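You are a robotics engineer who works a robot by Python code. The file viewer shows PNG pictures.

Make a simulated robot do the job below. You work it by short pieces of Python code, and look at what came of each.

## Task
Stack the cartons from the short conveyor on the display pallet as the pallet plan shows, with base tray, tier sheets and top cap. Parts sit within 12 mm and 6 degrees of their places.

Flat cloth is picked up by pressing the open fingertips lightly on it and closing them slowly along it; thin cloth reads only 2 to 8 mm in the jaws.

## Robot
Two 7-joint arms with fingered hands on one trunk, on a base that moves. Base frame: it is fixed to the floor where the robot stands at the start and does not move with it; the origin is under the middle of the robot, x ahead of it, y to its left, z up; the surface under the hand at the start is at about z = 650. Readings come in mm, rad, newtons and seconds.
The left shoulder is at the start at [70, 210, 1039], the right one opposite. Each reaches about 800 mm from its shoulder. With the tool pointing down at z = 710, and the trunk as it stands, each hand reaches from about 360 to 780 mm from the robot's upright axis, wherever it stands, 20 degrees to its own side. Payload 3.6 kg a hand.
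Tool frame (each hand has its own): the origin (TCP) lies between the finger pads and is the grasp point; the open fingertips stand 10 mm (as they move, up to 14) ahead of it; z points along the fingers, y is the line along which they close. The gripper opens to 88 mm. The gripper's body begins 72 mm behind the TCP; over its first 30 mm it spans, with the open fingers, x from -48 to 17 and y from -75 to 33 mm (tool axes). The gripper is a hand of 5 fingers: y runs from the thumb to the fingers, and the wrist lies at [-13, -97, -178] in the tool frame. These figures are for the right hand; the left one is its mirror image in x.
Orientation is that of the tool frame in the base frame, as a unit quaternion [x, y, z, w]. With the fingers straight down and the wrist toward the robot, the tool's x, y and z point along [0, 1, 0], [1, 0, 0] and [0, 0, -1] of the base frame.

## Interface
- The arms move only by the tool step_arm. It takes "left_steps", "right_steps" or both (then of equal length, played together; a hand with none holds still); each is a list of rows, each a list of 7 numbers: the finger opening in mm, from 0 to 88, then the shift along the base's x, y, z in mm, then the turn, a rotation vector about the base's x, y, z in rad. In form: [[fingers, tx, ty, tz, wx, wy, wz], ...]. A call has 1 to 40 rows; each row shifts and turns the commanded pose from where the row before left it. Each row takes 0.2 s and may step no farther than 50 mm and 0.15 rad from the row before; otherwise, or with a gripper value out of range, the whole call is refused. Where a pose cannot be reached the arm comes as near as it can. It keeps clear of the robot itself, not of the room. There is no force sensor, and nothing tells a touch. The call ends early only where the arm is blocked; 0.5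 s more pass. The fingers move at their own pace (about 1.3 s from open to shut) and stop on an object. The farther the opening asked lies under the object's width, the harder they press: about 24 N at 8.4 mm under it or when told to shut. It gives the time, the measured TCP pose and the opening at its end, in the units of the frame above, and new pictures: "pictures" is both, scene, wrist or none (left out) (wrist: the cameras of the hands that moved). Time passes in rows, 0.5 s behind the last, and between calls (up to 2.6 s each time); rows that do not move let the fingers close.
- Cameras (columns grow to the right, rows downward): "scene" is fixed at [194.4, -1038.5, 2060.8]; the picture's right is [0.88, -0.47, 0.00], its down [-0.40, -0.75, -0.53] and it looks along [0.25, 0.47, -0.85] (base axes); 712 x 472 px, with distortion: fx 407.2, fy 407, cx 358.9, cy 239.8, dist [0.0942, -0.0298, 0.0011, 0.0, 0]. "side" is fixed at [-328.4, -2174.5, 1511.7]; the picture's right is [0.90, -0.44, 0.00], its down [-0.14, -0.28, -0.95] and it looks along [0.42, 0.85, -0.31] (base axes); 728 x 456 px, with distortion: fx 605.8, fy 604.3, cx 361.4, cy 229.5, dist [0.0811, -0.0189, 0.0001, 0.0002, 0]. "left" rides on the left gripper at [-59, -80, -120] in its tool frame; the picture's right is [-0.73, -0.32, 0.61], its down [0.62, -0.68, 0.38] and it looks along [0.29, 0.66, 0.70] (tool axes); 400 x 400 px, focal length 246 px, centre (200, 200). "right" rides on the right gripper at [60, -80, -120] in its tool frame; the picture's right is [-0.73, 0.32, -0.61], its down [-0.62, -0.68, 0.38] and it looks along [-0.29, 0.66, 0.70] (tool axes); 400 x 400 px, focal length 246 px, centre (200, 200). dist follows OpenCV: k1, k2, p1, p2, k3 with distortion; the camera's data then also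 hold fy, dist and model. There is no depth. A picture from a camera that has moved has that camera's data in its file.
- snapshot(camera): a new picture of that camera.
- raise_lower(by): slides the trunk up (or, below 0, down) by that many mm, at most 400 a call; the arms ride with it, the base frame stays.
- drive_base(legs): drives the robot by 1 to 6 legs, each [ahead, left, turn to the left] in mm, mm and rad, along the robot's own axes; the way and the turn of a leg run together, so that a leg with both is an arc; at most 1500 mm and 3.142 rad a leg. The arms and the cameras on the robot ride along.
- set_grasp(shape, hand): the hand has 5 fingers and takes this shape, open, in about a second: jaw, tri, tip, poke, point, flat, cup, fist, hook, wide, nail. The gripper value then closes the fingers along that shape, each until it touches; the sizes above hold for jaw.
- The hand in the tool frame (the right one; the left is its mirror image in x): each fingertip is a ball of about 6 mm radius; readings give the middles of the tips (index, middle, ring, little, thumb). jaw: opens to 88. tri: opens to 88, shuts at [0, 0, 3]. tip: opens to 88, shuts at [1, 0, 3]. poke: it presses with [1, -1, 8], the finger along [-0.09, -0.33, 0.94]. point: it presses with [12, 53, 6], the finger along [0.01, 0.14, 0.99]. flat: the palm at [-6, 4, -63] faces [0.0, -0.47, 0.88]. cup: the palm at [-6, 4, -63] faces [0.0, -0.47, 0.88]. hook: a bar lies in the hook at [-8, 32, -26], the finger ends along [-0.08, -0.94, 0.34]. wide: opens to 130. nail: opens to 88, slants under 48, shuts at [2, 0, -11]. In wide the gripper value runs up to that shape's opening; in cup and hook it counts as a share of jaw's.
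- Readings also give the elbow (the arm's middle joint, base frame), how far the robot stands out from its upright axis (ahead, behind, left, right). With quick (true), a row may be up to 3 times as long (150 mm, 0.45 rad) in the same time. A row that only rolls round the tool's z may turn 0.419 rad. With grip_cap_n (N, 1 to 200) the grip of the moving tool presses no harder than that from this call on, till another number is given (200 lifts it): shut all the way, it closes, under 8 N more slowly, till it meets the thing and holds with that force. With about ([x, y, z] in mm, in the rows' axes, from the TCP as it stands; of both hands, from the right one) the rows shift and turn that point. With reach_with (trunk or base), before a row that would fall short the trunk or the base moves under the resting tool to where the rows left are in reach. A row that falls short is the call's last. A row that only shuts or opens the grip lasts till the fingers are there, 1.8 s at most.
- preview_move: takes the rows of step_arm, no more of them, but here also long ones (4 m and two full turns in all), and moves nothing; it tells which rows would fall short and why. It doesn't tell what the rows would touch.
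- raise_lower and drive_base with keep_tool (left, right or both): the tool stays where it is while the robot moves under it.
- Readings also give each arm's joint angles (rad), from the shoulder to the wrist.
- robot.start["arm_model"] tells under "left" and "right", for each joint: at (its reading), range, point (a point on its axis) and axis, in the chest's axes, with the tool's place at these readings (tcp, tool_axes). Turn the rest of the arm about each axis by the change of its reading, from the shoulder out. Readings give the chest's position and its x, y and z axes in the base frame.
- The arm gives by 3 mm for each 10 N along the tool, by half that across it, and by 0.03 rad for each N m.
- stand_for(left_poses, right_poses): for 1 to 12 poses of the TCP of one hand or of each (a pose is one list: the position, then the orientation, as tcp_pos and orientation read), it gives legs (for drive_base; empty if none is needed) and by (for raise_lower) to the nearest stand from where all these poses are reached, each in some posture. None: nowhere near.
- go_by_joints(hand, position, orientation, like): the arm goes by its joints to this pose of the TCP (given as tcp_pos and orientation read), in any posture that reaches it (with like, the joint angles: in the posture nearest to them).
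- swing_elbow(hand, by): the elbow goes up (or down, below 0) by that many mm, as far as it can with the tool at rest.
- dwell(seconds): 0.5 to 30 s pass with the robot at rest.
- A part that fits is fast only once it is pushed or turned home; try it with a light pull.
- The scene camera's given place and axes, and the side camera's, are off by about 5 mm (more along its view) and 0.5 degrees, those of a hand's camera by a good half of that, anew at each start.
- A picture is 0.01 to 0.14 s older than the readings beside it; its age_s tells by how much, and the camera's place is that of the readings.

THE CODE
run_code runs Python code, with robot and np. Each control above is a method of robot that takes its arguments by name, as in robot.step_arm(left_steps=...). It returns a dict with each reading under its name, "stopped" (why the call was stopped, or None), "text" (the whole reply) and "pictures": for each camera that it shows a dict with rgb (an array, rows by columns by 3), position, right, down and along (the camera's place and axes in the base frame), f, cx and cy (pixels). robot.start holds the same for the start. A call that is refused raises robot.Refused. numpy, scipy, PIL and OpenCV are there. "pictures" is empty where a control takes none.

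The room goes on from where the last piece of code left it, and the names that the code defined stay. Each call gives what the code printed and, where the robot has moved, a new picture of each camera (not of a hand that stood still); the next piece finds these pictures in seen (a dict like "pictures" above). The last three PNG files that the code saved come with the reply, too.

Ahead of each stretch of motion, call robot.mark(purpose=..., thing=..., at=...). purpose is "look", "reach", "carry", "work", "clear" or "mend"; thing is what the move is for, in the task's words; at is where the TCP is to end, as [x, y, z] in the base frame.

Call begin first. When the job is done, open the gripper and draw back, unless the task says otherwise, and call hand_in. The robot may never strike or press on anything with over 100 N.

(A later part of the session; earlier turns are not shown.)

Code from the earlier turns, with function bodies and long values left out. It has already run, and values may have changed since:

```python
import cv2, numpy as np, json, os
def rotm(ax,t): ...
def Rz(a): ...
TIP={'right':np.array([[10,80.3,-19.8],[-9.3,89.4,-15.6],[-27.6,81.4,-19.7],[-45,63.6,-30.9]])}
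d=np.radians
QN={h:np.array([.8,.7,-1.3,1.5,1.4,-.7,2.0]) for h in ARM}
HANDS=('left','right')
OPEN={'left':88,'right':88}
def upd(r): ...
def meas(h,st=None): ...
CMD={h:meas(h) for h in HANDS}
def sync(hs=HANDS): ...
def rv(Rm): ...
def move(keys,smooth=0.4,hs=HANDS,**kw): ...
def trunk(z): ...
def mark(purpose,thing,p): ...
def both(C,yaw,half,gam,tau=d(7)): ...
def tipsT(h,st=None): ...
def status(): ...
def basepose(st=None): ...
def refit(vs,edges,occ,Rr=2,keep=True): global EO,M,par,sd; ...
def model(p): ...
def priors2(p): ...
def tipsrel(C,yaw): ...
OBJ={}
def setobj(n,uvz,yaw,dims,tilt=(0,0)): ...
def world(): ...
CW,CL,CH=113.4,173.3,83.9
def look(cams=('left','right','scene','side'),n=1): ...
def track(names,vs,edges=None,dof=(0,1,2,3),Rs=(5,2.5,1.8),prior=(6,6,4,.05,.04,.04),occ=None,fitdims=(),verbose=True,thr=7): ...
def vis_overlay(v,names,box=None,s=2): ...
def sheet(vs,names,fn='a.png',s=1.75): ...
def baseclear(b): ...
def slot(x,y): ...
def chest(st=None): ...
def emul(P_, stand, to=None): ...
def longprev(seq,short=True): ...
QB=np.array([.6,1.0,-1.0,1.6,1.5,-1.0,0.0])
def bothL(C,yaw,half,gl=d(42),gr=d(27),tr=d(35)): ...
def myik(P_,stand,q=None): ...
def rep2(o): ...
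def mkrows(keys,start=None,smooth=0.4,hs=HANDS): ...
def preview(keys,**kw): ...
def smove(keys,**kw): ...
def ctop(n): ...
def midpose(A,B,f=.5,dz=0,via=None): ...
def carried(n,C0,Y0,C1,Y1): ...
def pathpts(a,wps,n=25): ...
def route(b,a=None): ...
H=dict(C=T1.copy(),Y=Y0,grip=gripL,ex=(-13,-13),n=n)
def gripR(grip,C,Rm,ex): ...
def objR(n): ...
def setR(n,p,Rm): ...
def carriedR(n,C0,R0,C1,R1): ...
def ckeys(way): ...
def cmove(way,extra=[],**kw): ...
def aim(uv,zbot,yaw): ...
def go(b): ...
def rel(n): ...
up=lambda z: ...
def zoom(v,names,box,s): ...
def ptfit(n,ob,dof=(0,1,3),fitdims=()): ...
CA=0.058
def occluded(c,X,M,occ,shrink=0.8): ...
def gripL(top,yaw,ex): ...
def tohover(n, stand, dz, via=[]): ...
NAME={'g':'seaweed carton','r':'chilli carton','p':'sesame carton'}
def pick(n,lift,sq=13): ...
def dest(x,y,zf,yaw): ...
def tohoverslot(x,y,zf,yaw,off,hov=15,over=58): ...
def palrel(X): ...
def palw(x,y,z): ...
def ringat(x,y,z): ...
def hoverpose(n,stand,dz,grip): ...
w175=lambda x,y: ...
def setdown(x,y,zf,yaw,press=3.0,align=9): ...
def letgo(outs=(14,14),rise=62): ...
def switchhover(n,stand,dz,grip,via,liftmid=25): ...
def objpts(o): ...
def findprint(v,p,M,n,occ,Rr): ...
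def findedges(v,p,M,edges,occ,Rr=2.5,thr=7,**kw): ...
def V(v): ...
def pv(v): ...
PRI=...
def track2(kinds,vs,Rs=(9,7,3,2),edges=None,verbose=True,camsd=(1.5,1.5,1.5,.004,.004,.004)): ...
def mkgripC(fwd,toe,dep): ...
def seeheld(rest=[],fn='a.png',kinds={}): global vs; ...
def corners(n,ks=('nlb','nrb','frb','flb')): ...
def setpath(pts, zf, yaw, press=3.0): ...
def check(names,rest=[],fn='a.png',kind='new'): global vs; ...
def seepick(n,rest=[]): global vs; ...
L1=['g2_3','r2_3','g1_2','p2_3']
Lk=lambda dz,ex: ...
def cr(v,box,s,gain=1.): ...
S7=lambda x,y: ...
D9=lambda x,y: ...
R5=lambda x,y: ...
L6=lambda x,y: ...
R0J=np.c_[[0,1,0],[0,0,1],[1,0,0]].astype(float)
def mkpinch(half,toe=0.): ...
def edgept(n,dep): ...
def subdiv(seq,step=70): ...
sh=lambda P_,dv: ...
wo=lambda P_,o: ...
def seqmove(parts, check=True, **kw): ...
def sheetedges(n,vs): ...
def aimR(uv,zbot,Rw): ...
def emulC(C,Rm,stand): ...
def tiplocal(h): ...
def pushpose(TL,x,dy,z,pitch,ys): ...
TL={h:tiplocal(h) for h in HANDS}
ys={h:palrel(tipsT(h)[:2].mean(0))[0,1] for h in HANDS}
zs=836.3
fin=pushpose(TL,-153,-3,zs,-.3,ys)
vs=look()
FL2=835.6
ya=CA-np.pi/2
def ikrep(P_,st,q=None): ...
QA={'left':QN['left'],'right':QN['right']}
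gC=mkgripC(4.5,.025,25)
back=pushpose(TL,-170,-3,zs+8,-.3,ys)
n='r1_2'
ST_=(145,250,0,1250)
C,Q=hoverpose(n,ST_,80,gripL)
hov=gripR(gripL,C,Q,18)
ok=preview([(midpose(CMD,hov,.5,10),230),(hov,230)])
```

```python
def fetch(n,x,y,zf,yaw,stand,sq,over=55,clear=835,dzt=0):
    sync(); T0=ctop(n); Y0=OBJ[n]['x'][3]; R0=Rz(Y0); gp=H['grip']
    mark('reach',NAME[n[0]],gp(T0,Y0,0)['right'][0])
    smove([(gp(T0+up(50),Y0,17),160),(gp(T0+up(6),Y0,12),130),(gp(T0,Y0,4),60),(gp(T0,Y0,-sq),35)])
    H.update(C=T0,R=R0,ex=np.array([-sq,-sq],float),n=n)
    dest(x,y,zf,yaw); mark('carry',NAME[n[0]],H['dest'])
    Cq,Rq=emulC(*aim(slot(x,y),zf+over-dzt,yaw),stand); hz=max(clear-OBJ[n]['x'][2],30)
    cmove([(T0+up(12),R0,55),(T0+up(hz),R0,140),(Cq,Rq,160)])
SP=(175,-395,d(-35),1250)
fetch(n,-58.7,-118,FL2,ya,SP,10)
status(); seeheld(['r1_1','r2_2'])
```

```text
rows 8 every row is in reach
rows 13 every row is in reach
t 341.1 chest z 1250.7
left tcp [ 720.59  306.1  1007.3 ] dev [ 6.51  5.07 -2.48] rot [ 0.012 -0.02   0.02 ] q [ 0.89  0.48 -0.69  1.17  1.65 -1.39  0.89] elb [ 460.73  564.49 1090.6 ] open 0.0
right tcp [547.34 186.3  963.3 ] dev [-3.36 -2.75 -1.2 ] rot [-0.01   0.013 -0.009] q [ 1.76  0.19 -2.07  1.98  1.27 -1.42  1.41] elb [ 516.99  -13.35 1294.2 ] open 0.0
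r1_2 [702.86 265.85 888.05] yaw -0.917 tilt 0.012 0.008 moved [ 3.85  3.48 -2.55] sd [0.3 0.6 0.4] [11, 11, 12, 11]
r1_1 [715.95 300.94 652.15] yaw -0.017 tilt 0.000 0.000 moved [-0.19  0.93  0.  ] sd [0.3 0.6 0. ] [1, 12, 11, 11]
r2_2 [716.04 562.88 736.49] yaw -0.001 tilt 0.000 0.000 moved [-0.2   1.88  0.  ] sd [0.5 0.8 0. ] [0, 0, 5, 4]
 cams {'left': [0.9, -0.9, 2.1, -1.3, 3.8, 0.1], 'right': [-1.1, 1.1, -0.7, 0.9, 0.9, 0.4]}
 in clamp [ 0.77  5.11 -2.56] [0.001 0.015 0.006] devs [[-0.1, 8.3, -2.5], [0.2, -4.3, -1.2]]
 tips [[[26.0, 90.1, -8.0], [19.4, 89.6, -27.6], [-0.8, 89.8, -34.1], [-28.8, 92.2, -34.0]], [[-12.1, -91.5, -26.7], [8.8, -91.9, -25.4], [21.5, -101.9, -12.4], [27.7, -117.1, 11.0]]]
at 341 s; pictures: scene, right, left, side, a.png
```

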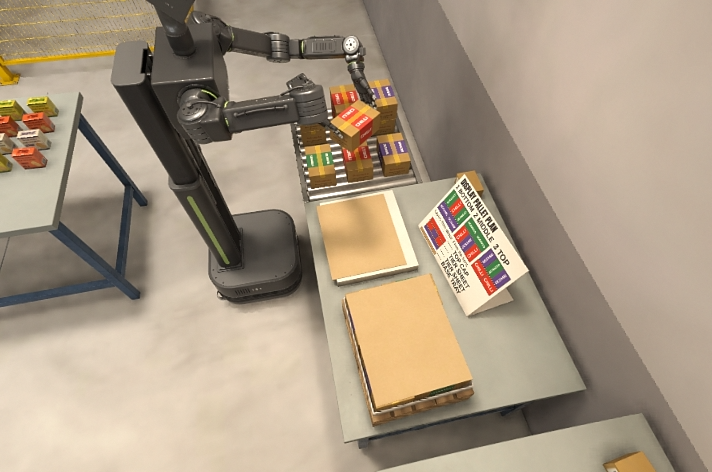

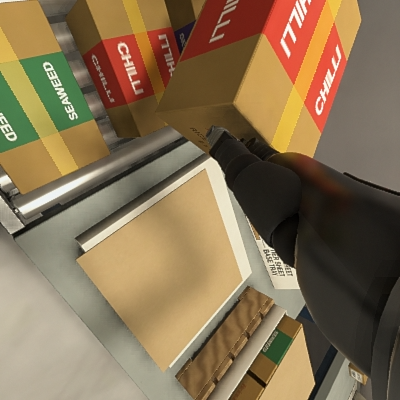

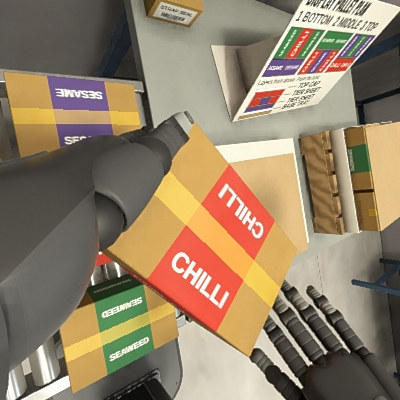

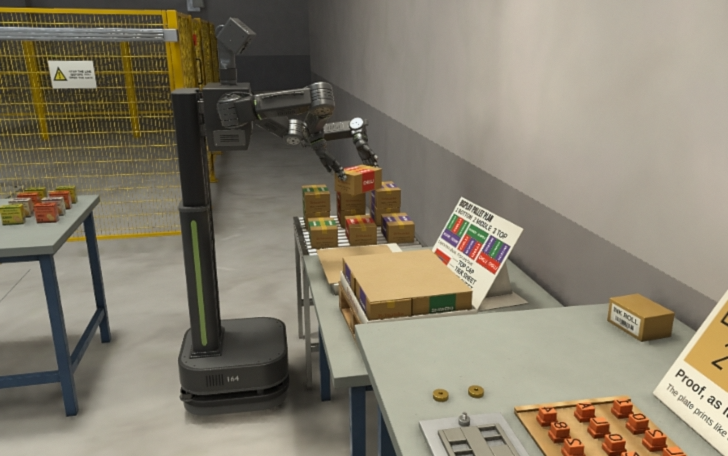

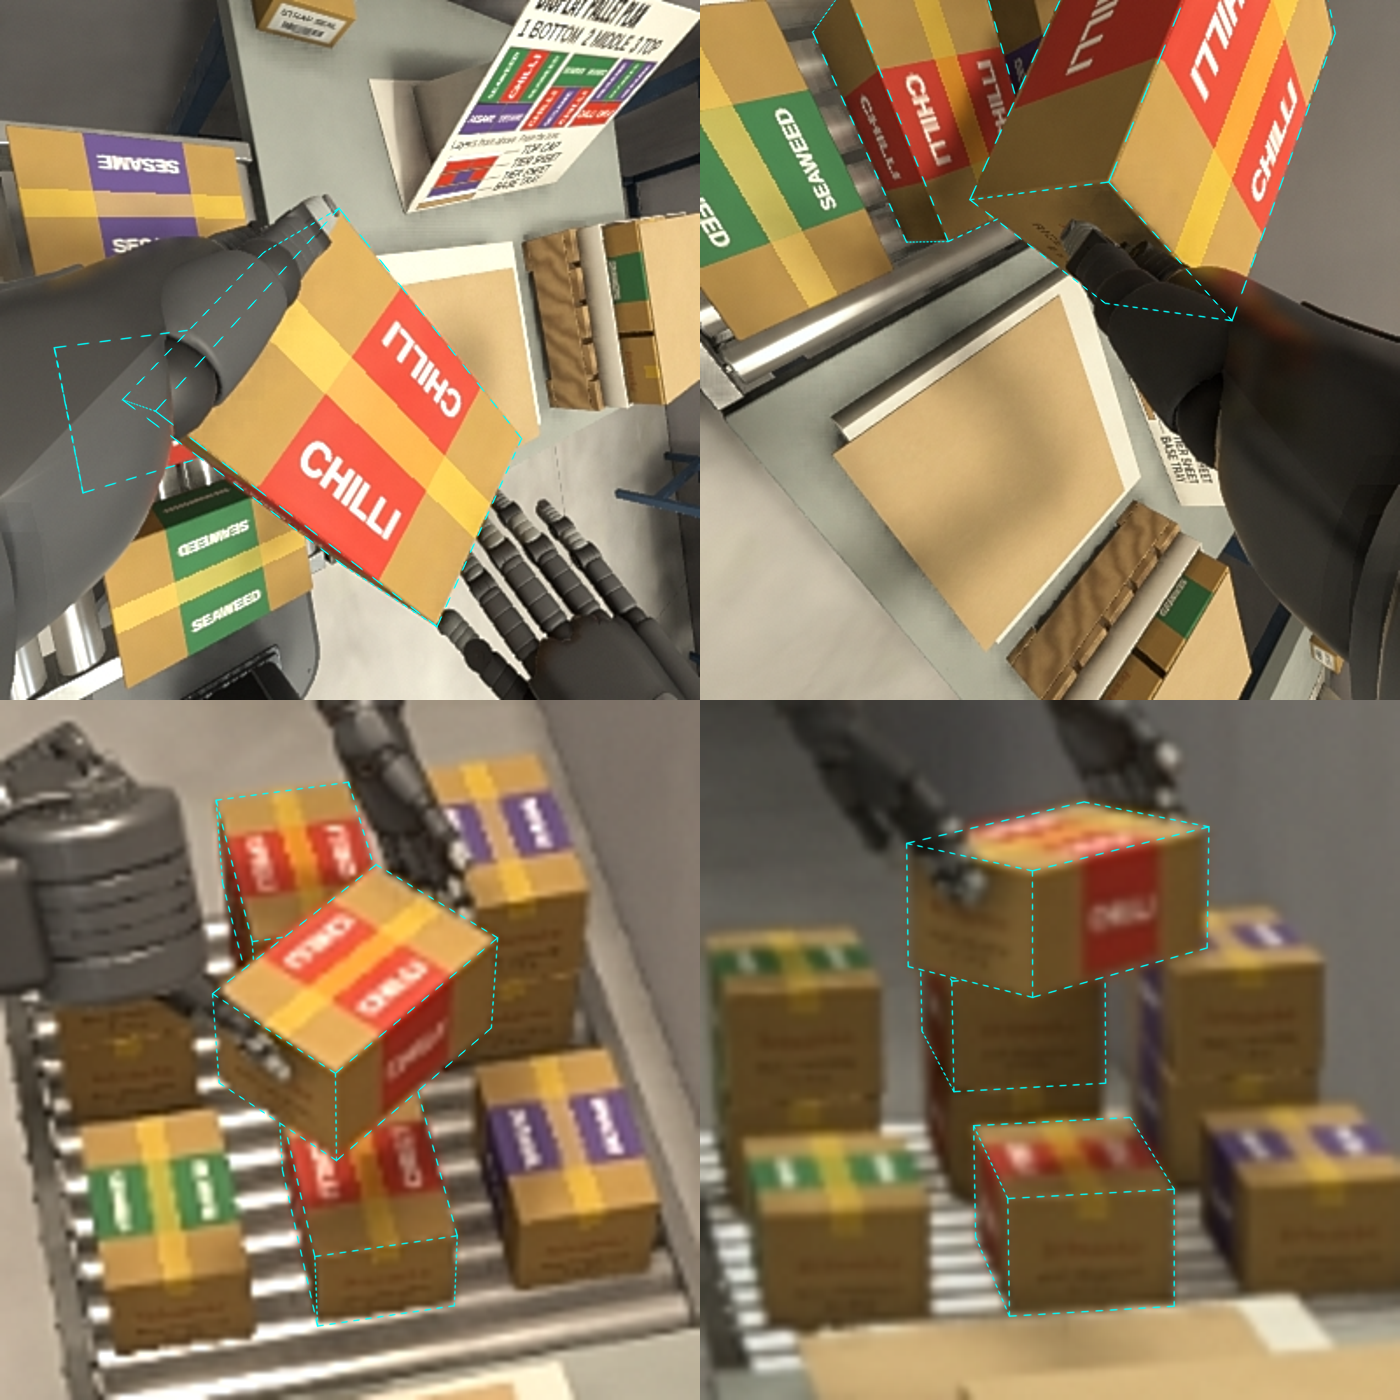

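```python
go(SP); seeheld(['s1']+['p2_3','p1_2']); print(rel(n)); status()
```

```text
route [[150.0, -160.0, -0.02], [175.0, -395.0, -0.61]] t 341.1
base [ 174.657 -404.705   -0.623] t 365.2
r1_2 [ 643.93 -689.79  885.25] yaw -1.521 tilt 0.006 0.004 moved [ 0.06  2.09 -2.8 ] sd [0.3 0.3 0.3] [11, 11, 8, 11]
s1 [ 693.98 -557.16  833.14] yaw 0.060 tilt 0.000 0.000 moved [1.09 0.37 0.  ] sd [0.3 0.4 0. ] [3, 2, 7, 5]
p2_3 [ 611.82 -655.28  749.3 ] yaw 0.045 tilt 0.000 0.000 moved [0.46 0.36 0.  ] sd [0.3 0.5 0. ] [0, 7, 3, 6]
p1_2 [ 599.69 -470.7   749.3 ] yaw 0.042 tilt 0.000 0.000 moved [1.04 1.12 0.  ] sd [0.4 0.5 0. ] [1, 1, 1, 5]
 cams {'left': [-1.2, -0.4, 1.2, 0.3, -3.9, -0.6], 'right': [-2.4, -1.1, -1.4, 2.7, -1.3, -0.3]}
 in clamp [-2.01  5.68 -5.35] [-0.004  0.006  0.004] devs [[-2.2, 8.0, -1.8], [-1.4, -4.6, -1.7]]
 tips [[[25.8, 90.6, -4.9], [18.9, 89.6, -23.9], [-0.0, 87.4, -31.2], [-28.2, 89.0, -28.3]], [[-10.7, -92.9, -23.8], [9.5, -92.0, -24.7], [22.9, -102.7, -10.9], [29.3, -118.0, 12.5]]]
(array([ -59.63, -128.99]), -0.4)
t 365.2 chest z 1250.0
left tcp [ 680.89 -666.69 1008.  ] dev [ 7.86  2.56 -1.78] rot [ 0.002 -0.026  0.016] q [ 0.89  0.48 -0.7   1.17  1.64 -1.39  0.89] elb [ 611.63 -307.24 1088.6 ] open 0.0
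right tcp [ 470.31 -667.79  962.8 ] dev [-4.65  1.15 -1.7 ] rot [-0.001  0.018 -0.01 ] q [ 1.76  0.19 -2.07  1.98  1.27 -1.42  1.42] elb [ 329.37 -817.85 1294.6 ] open 80.6
at 365 s; pictures: scene, right, left, side, a.png
```

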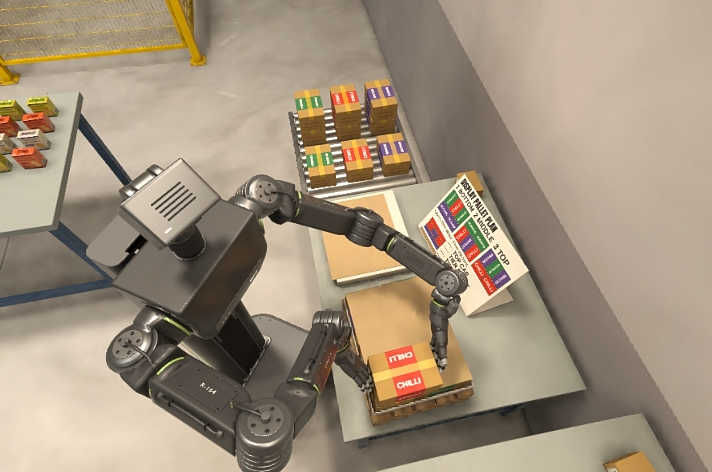

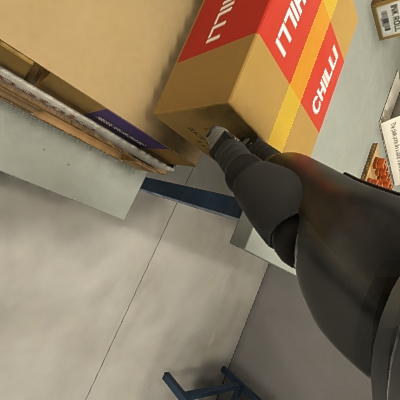

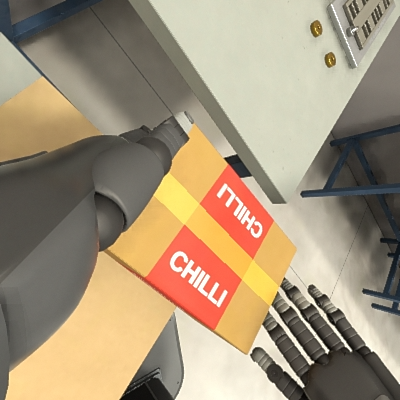

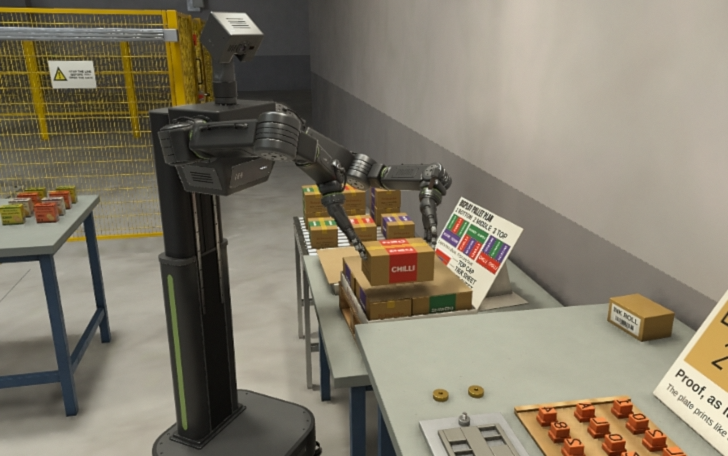

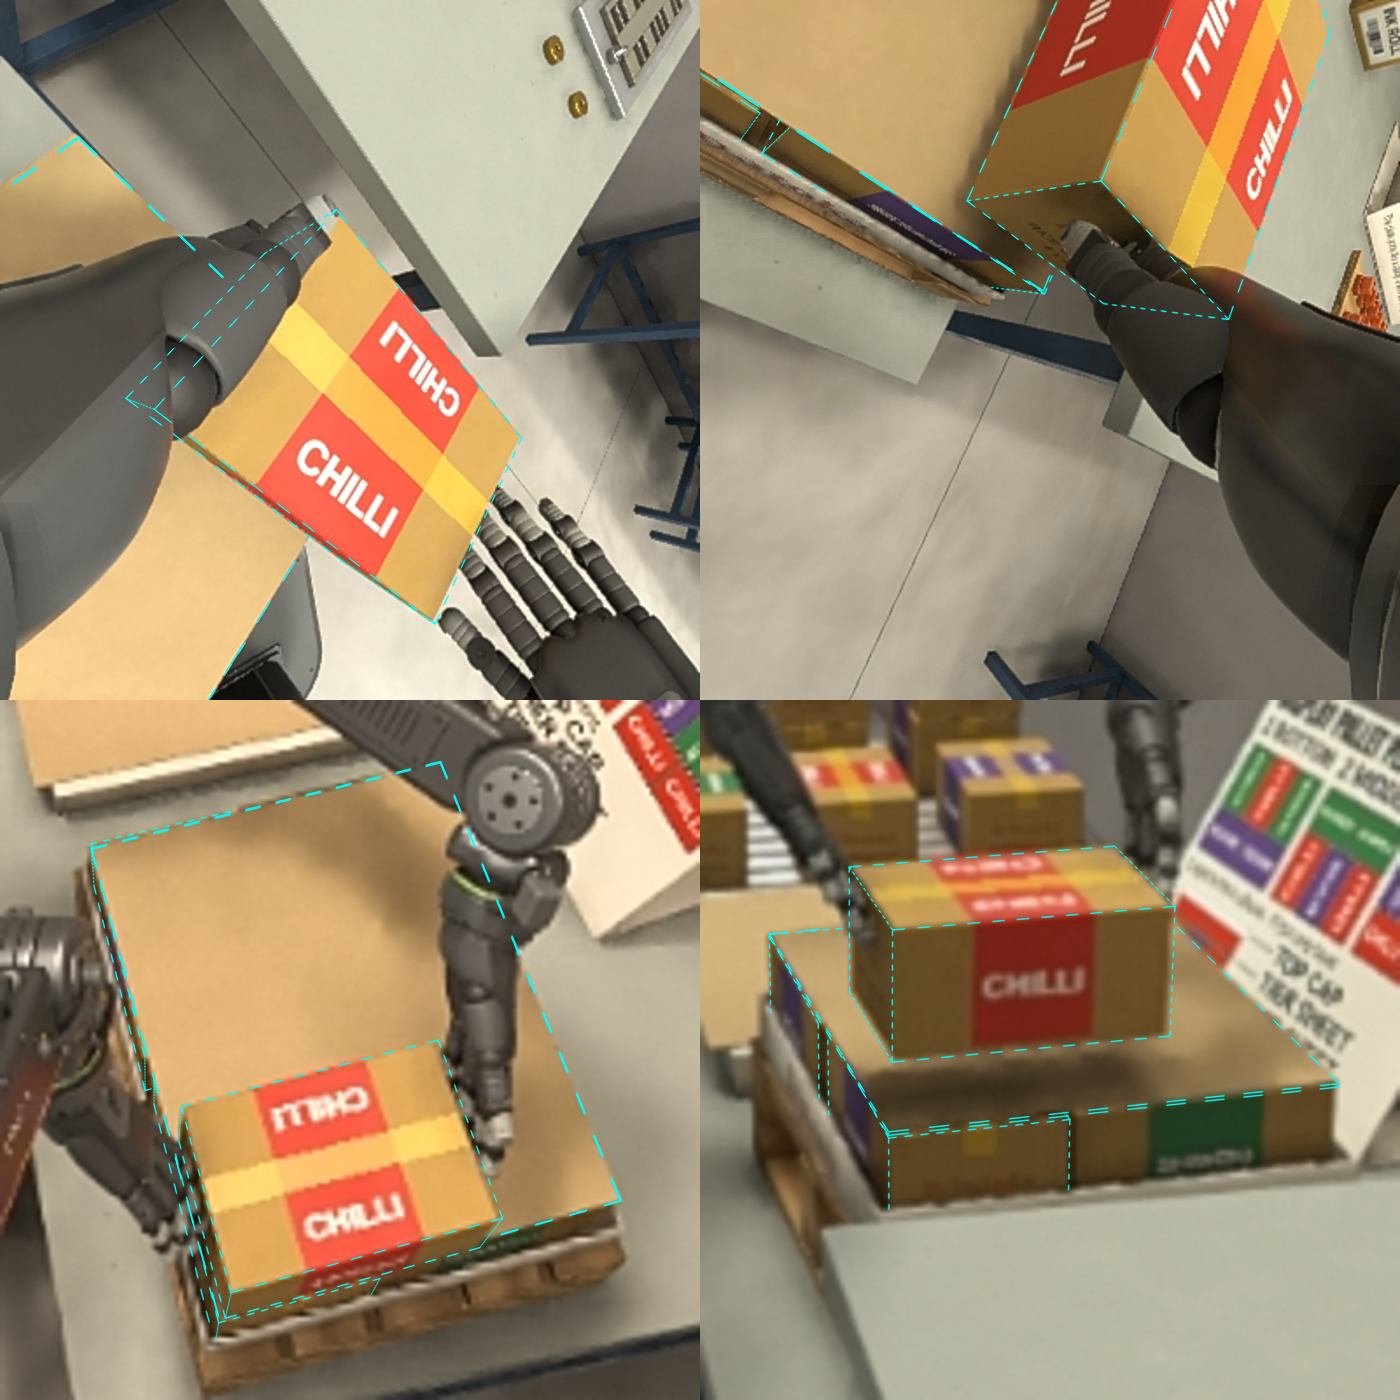

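```python
setpath([(-59,-118,14,90),(-59,-118,4,35)],FL2,ya); letgo(); check([n],['s1']); status()
```

```text
rows 7 every row is in reach
rows 13 every row is in reach
r1_2 [ 644.75 -677.07  835.6 ] yaw -1.529 tilt 0.000 0.000 moved [1.31 0.96 0.  ] sd [0.2 0.3 0. ] [8, 10, 7, 12]
s1 [ 695.69 -555.98  833.14] yaw 0.066 tilt 0.000 0.000 moved [1.7  1.18 0.  ] sd [0.3 0.4 0. ] [5, 2, 8, 6]
 cams {'left': [-1.4, 0.6, 2.1, 1.6, -0.4, -2.4], 'right': [-0.8, -1.4, 1.6, 2.2, -5.2, -1.9]}
r1_2 (array([ -58.09, -116.34]), -0.8)
s1 (array([-0.44,  1.7 ]), 0.6)
t 371.4 chest z 1251.7
left tcp [ 703.07 -654.07 1018.6 ] dev [-0.17  1.51 -0.53] rot [ 0.002 -0.001 -0.001] q [ 1.1   0.59 -1.08  1.06  2.01 -1.28  0.78] elb [ 635.99 -293.16 1142.2 ] open 0.0
right tcp [ 449.07 -659.43  972.9 ] dev [-2.17  0.35 -0.95] rot [ 0.003  0.003 -0.001] q [ 1.94  0.13 -2.2   2.09  1.34 -1.26  1.53] elb [ 332.67 -796.4  1346.6 ] open 80.6
at 371 s; pictures: scene, right, left, side, a.png
```

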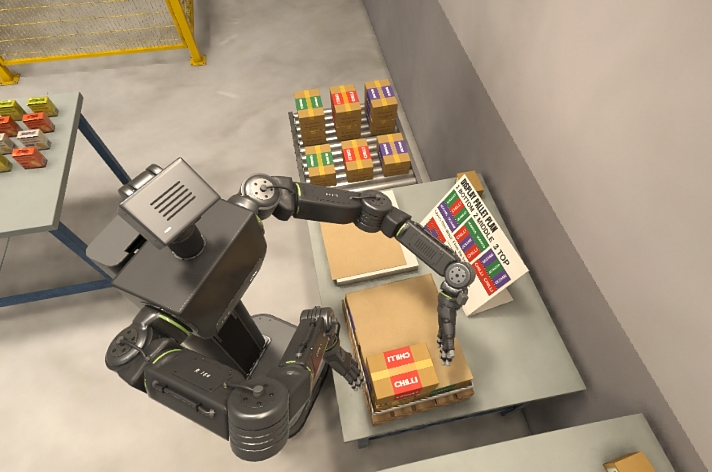

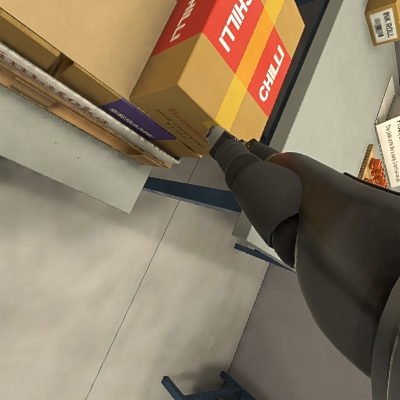

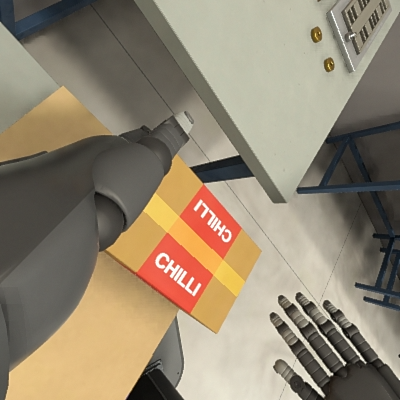

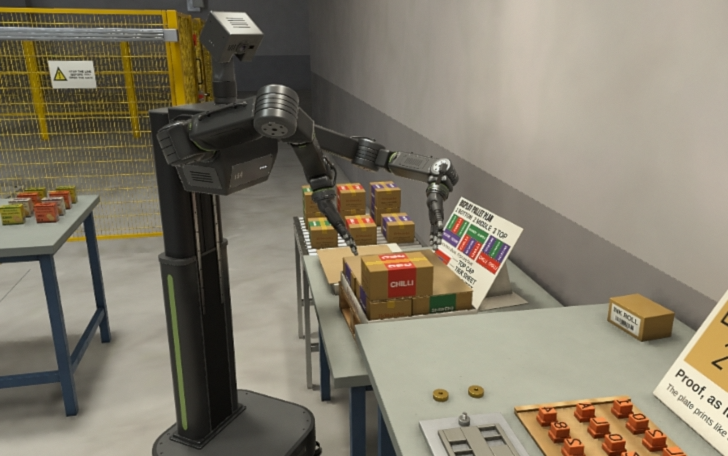

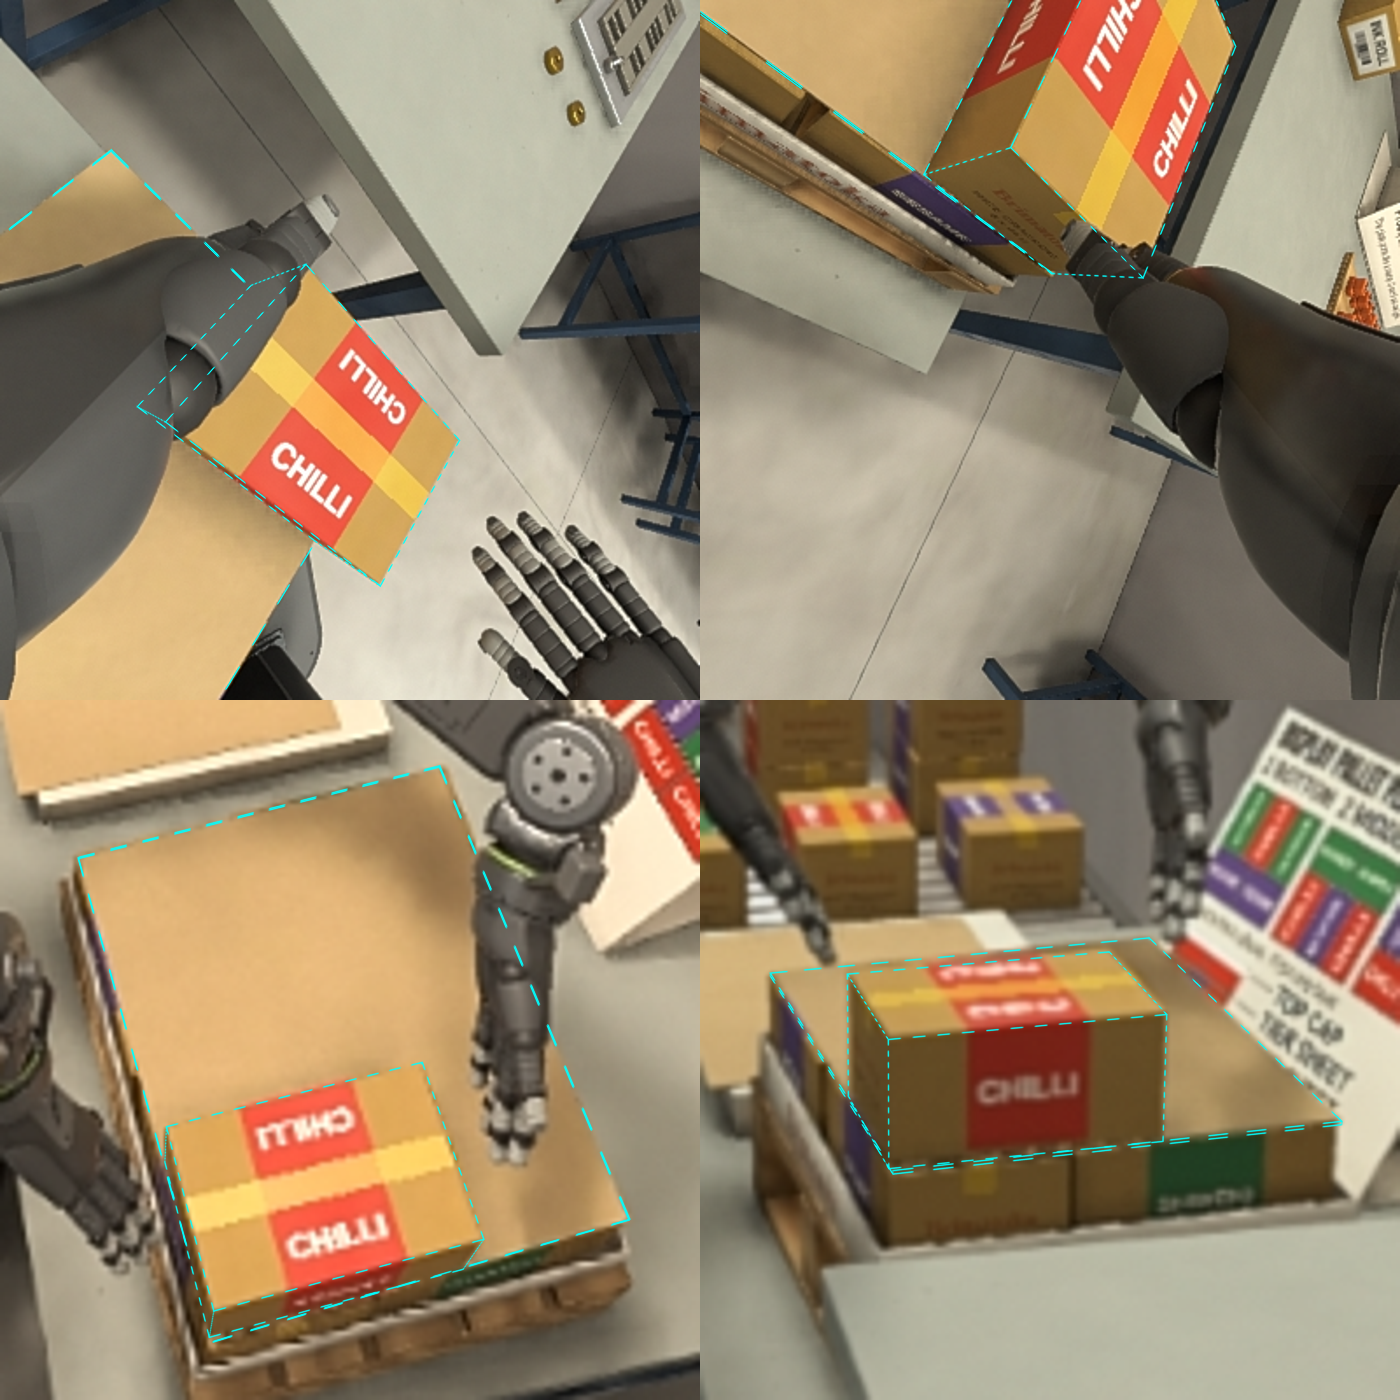

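```python
L2=['r1_2']
n='p2_2'; ST_=(182,490,0,1250); print(baseclear(ST_),ikrep(gripL(ctop(n),0,0),ST_))
tohover(n,ST_,155); go(ST_); seepick(n,['p2_1','p1_1','r2_2']); sheet(vs,[n,'p2_1','p1_1','r2_2']); status()
```

```text
34.463256809813544 l e0 m0.80(j4) ez-190 r e1 m0.16(j4) ez-127
rows 10 every row is in reach
route [[150.0, -160.0, 0.0], [182.0, 490.0, 0.0]] t 374.0
base [185.1   481.232  -0.005] t 379.6
p2_2 [881.93 564.78 736.43] yaw 0.016 tilt 0.000 0.000 moved [-0.17 -0.42  0.63] sd [0.3 0.5 0.4] [8, 13, 10, 5]
p2_1 [881.01 564.33 652.08] yaw -0.011 tilt 0.000 0.000 moved [-0.4   4.02 -0.06] sd [0.4 0.6 0.8] [2, 8, 6, 5]
p1_1 [881.76 302.12 651.42] yaw -0.014 tilt 0.000 0.000 moved [ 0.3  -0.12 -0.08] sd [0.3 0.5 0.4] [12, 11, 12, 9]
r2_2 [716.59 564.01 736.11] yaw 0.000 tilt 0.000 0.000 moved [ 0.55  1.13 -0.38] sd [0.3 0.4 0.4] [7, 4, 12, 6]
 cams {'left': [-0.2, 0.1, 1.1, 1.2, -1.9, -0.6], 'right': [-0.8, -0.5, -0.5, 0.3, -1.9, 0.6]}
t 379.6 chest z 1249.5
left tcp [ 862.54  617.41 1012.1 ] dev [-0.91  0.7   0.42] rot [-0.001 -0.001  0.002] q [ 1.12  0.73 -1.27  1.33  1.43 -0.59  1.91] elb [ 479.85  875.98 1149.  ] open 80.8
right tcp [850.97 360.01 967.8 ] dev [-1.95 -2.9   1.4 ] rot [ 0.003  0.001 -0.002] q [ 1.63  0.29 -2.03  1.05  1.61 -0.83 -0.51] elb [ 550.28  208.27 1254.5 ] open 80.6
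at 380 s; pictures: scene, right, left, side, a.png
```

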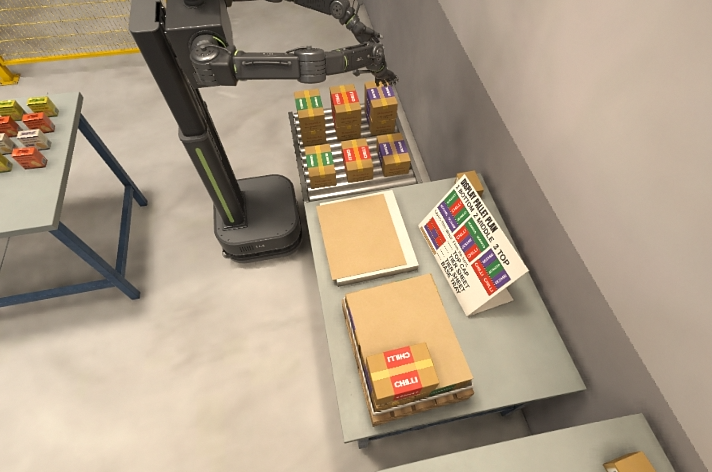

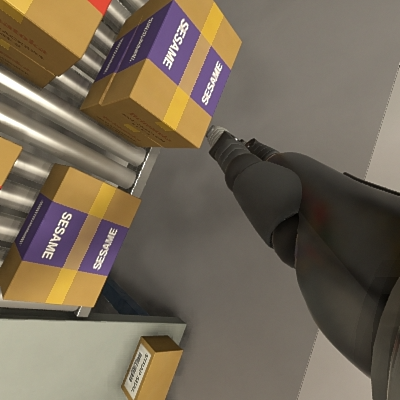

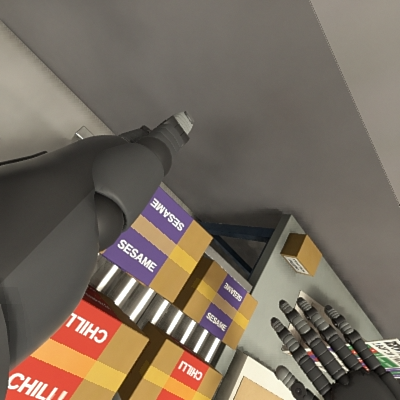

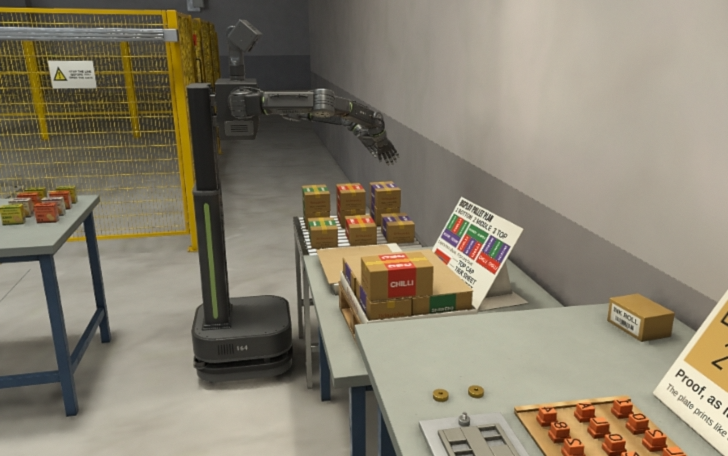

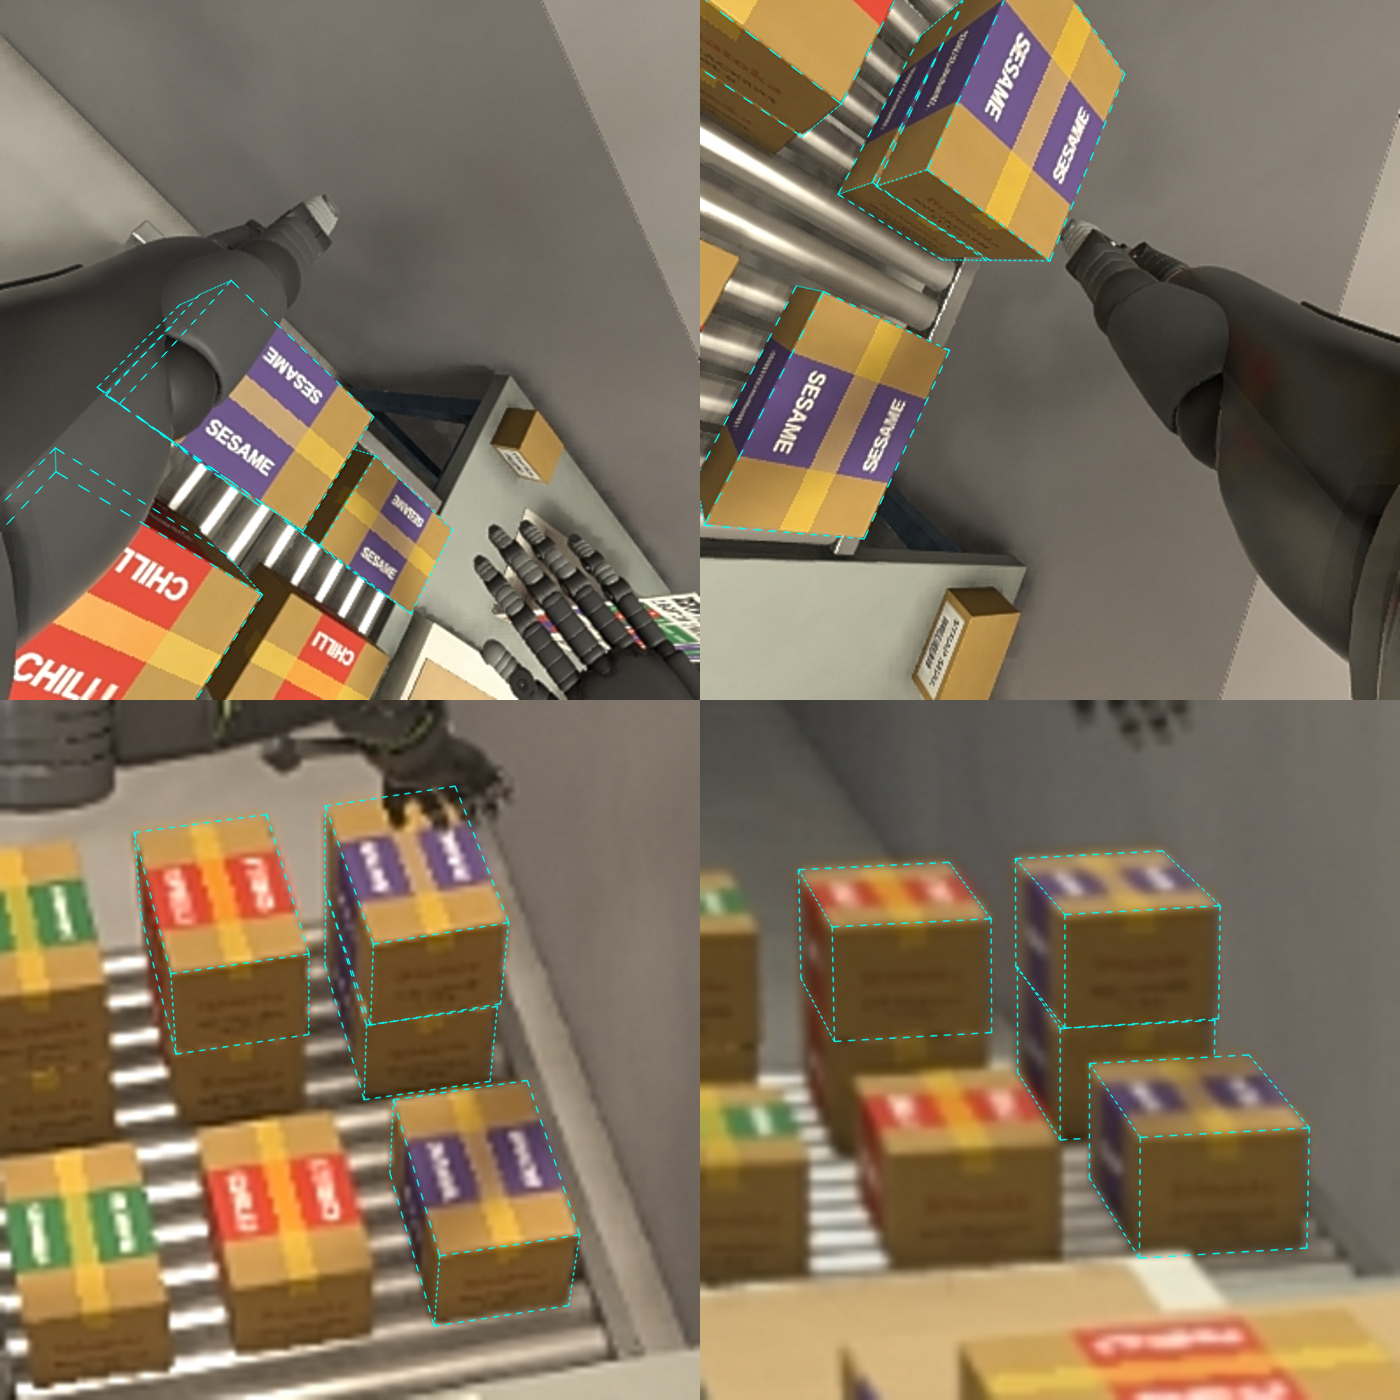

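```python
SP=(175,-275,d(-37),1250)
fetch(n,-58.7,45,FL2,ya,SP,10,over=50); dest(-58.7,0,FL2,ya); mark('carry',NAME[n[0]],H['dest'])
seeheld(['p2_1','r2_2']); status()
```

```text
rows 10 right hand would fall short: row 8 (row 8: the arm is stretched; short by 6.0 mm and 0.0 rad; the last pose is in reach with the trunk moved by -50.0 mm; with reach_with the robot looks for a place from which the rows are in reach)
Traceback (most recent call last):
  File "code91", line 2, in <module>
    fetch(n,-58.7,45,FL2,ya,SP,10,over=50); dest(-58.7,0,FL2,ya); mark('carry',NAME[n[0]],H['dest'])
    ~~~~~^^^^^^^^^^^^^^^^^^^^^^^^^^^^^^^^^
  File "code87", line 4, in fetch
    smove([(gp(T0+up(50),Y0,17),160),(gp(T0+up(6),Y0,12),130),(gp(T0,Y0,4),60),(gp(T0,Y0,-sq),35)])
    ~~~~~^^^^^^^^^^^^^^^^^^^^^^^^^^^^^^^^^^^^^^^^^^^^^^^^^^^^^^^^^^^^^^^^^^^^^^^^^^^^^^^^^^^^^^^^^^
  File "code30", line 23, in smove
    if not preview(keys,**{k:v for k,v in kw.items() if k in('hs','smooth')}): raise RuntimeError('not in reach')
                                                                               ^^^^^^^^^^^^^^^^^^^^^^^^^^^^^^^^^^
RuntimeError: not in reach
at 380 s; pictures: scene, side
```

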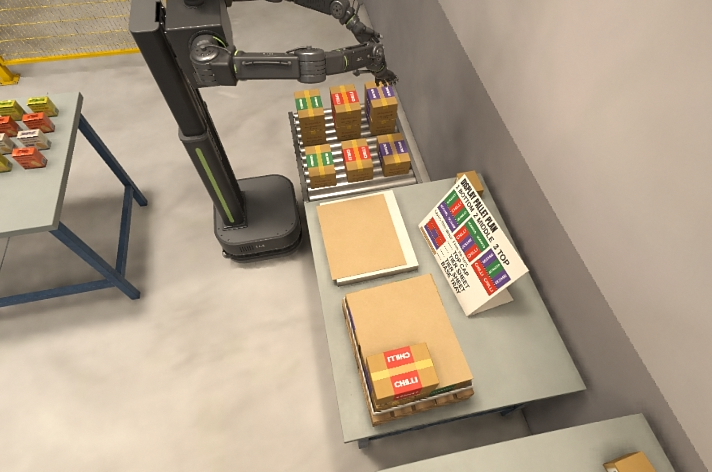

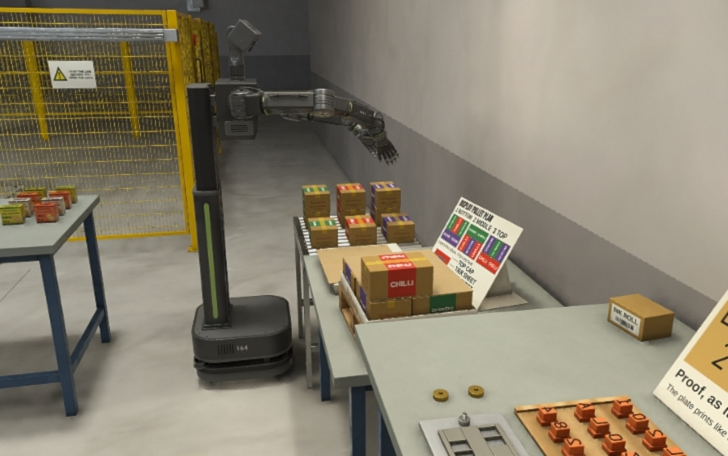

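```python
mark('reach',NAME[n[0]],gripL(ctop(n),0,0)['right'][0]); trunk(1210)
SP=(175,-275,d(-37),1210)
fetch(n,-58.7,45,FL2,ya,SP,10,over=50); dest(-58.7,0,FL2,ya); mark('carry',NAME[n[0]],H['dest'])
seeheld(['p2_1','r2_2']); status()
```

```text
rows 9 every row is in reach
rows 17 every row is in reach
p2_2 [696.45 569.09 882.23] yaw -0.876 tilt 0.054 0.022 moved [ 0.76  4.38 -3.37] sd [0.3 0.5 0.4] [11, 11, 12, 9]
p2_1 [881.25 565.05 652.08] yaw -0.014 tilt 0.000 0.000 moved [0.24 0.72 0.  ] sd [0.4 0.6 0. ] [9, 0, 11, 5]
r2_2 [716.15 564.4  736.11] yaw -0.002 tilt 0.000 0.000 moved [-0.44  0.39  0.  ] sd [0.3 0.6 0. ] [1, 7, 8, 6]
 cams {'left': [1.1, -0.4, 1.6, -3.3, 0.6, -0.3], 'right': [-1.1, 1.7, -0.6, -0.9, -0.3, -2.6]}
 in clamp [ 1.78  1.89 -3.52] [ 0.018  0.055 -0.004] devs [[1.0, 7.0, -3.1], [-1.4, -5.6, -3.9]]
 tips [[[25.3, 93.1, -8.6], [18.9, 91.1, -28.8], [-0.2, 89.4, -36.4], [-29.1, 90.1, -34.0]], [[-11.9, -90.9, -27.5], [7.7, -92.1, -26.1], [20.6, -100.0, -11.9], [25.9, -114.7, 12.0]]]
t 387.3 chest z 1208.6
left tcp [ 714.74  607.82 1001.7 ] dev [ 5.98  3.73 -3.08] rot [ 0.024 -0.018  0.014] q [ 1.07  0.83 -1.1   1.43  2.02 -1.17  0.95] elb [ 458.68  900.39 1112.4 ] open 80.4
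right tcp [546.11 481.33 955.6 ] dev [-5.2  -2.58 -3.9 ] rot [-0.012  0.016 -0.009] q [ 2.   -0.01 -2.12  2.    1.51 -1.28  1.49] elb [ 531.56  299.13 1319.6 ] open 80.6
at 387 s; pictures: scene, right, left, side, a.png
```

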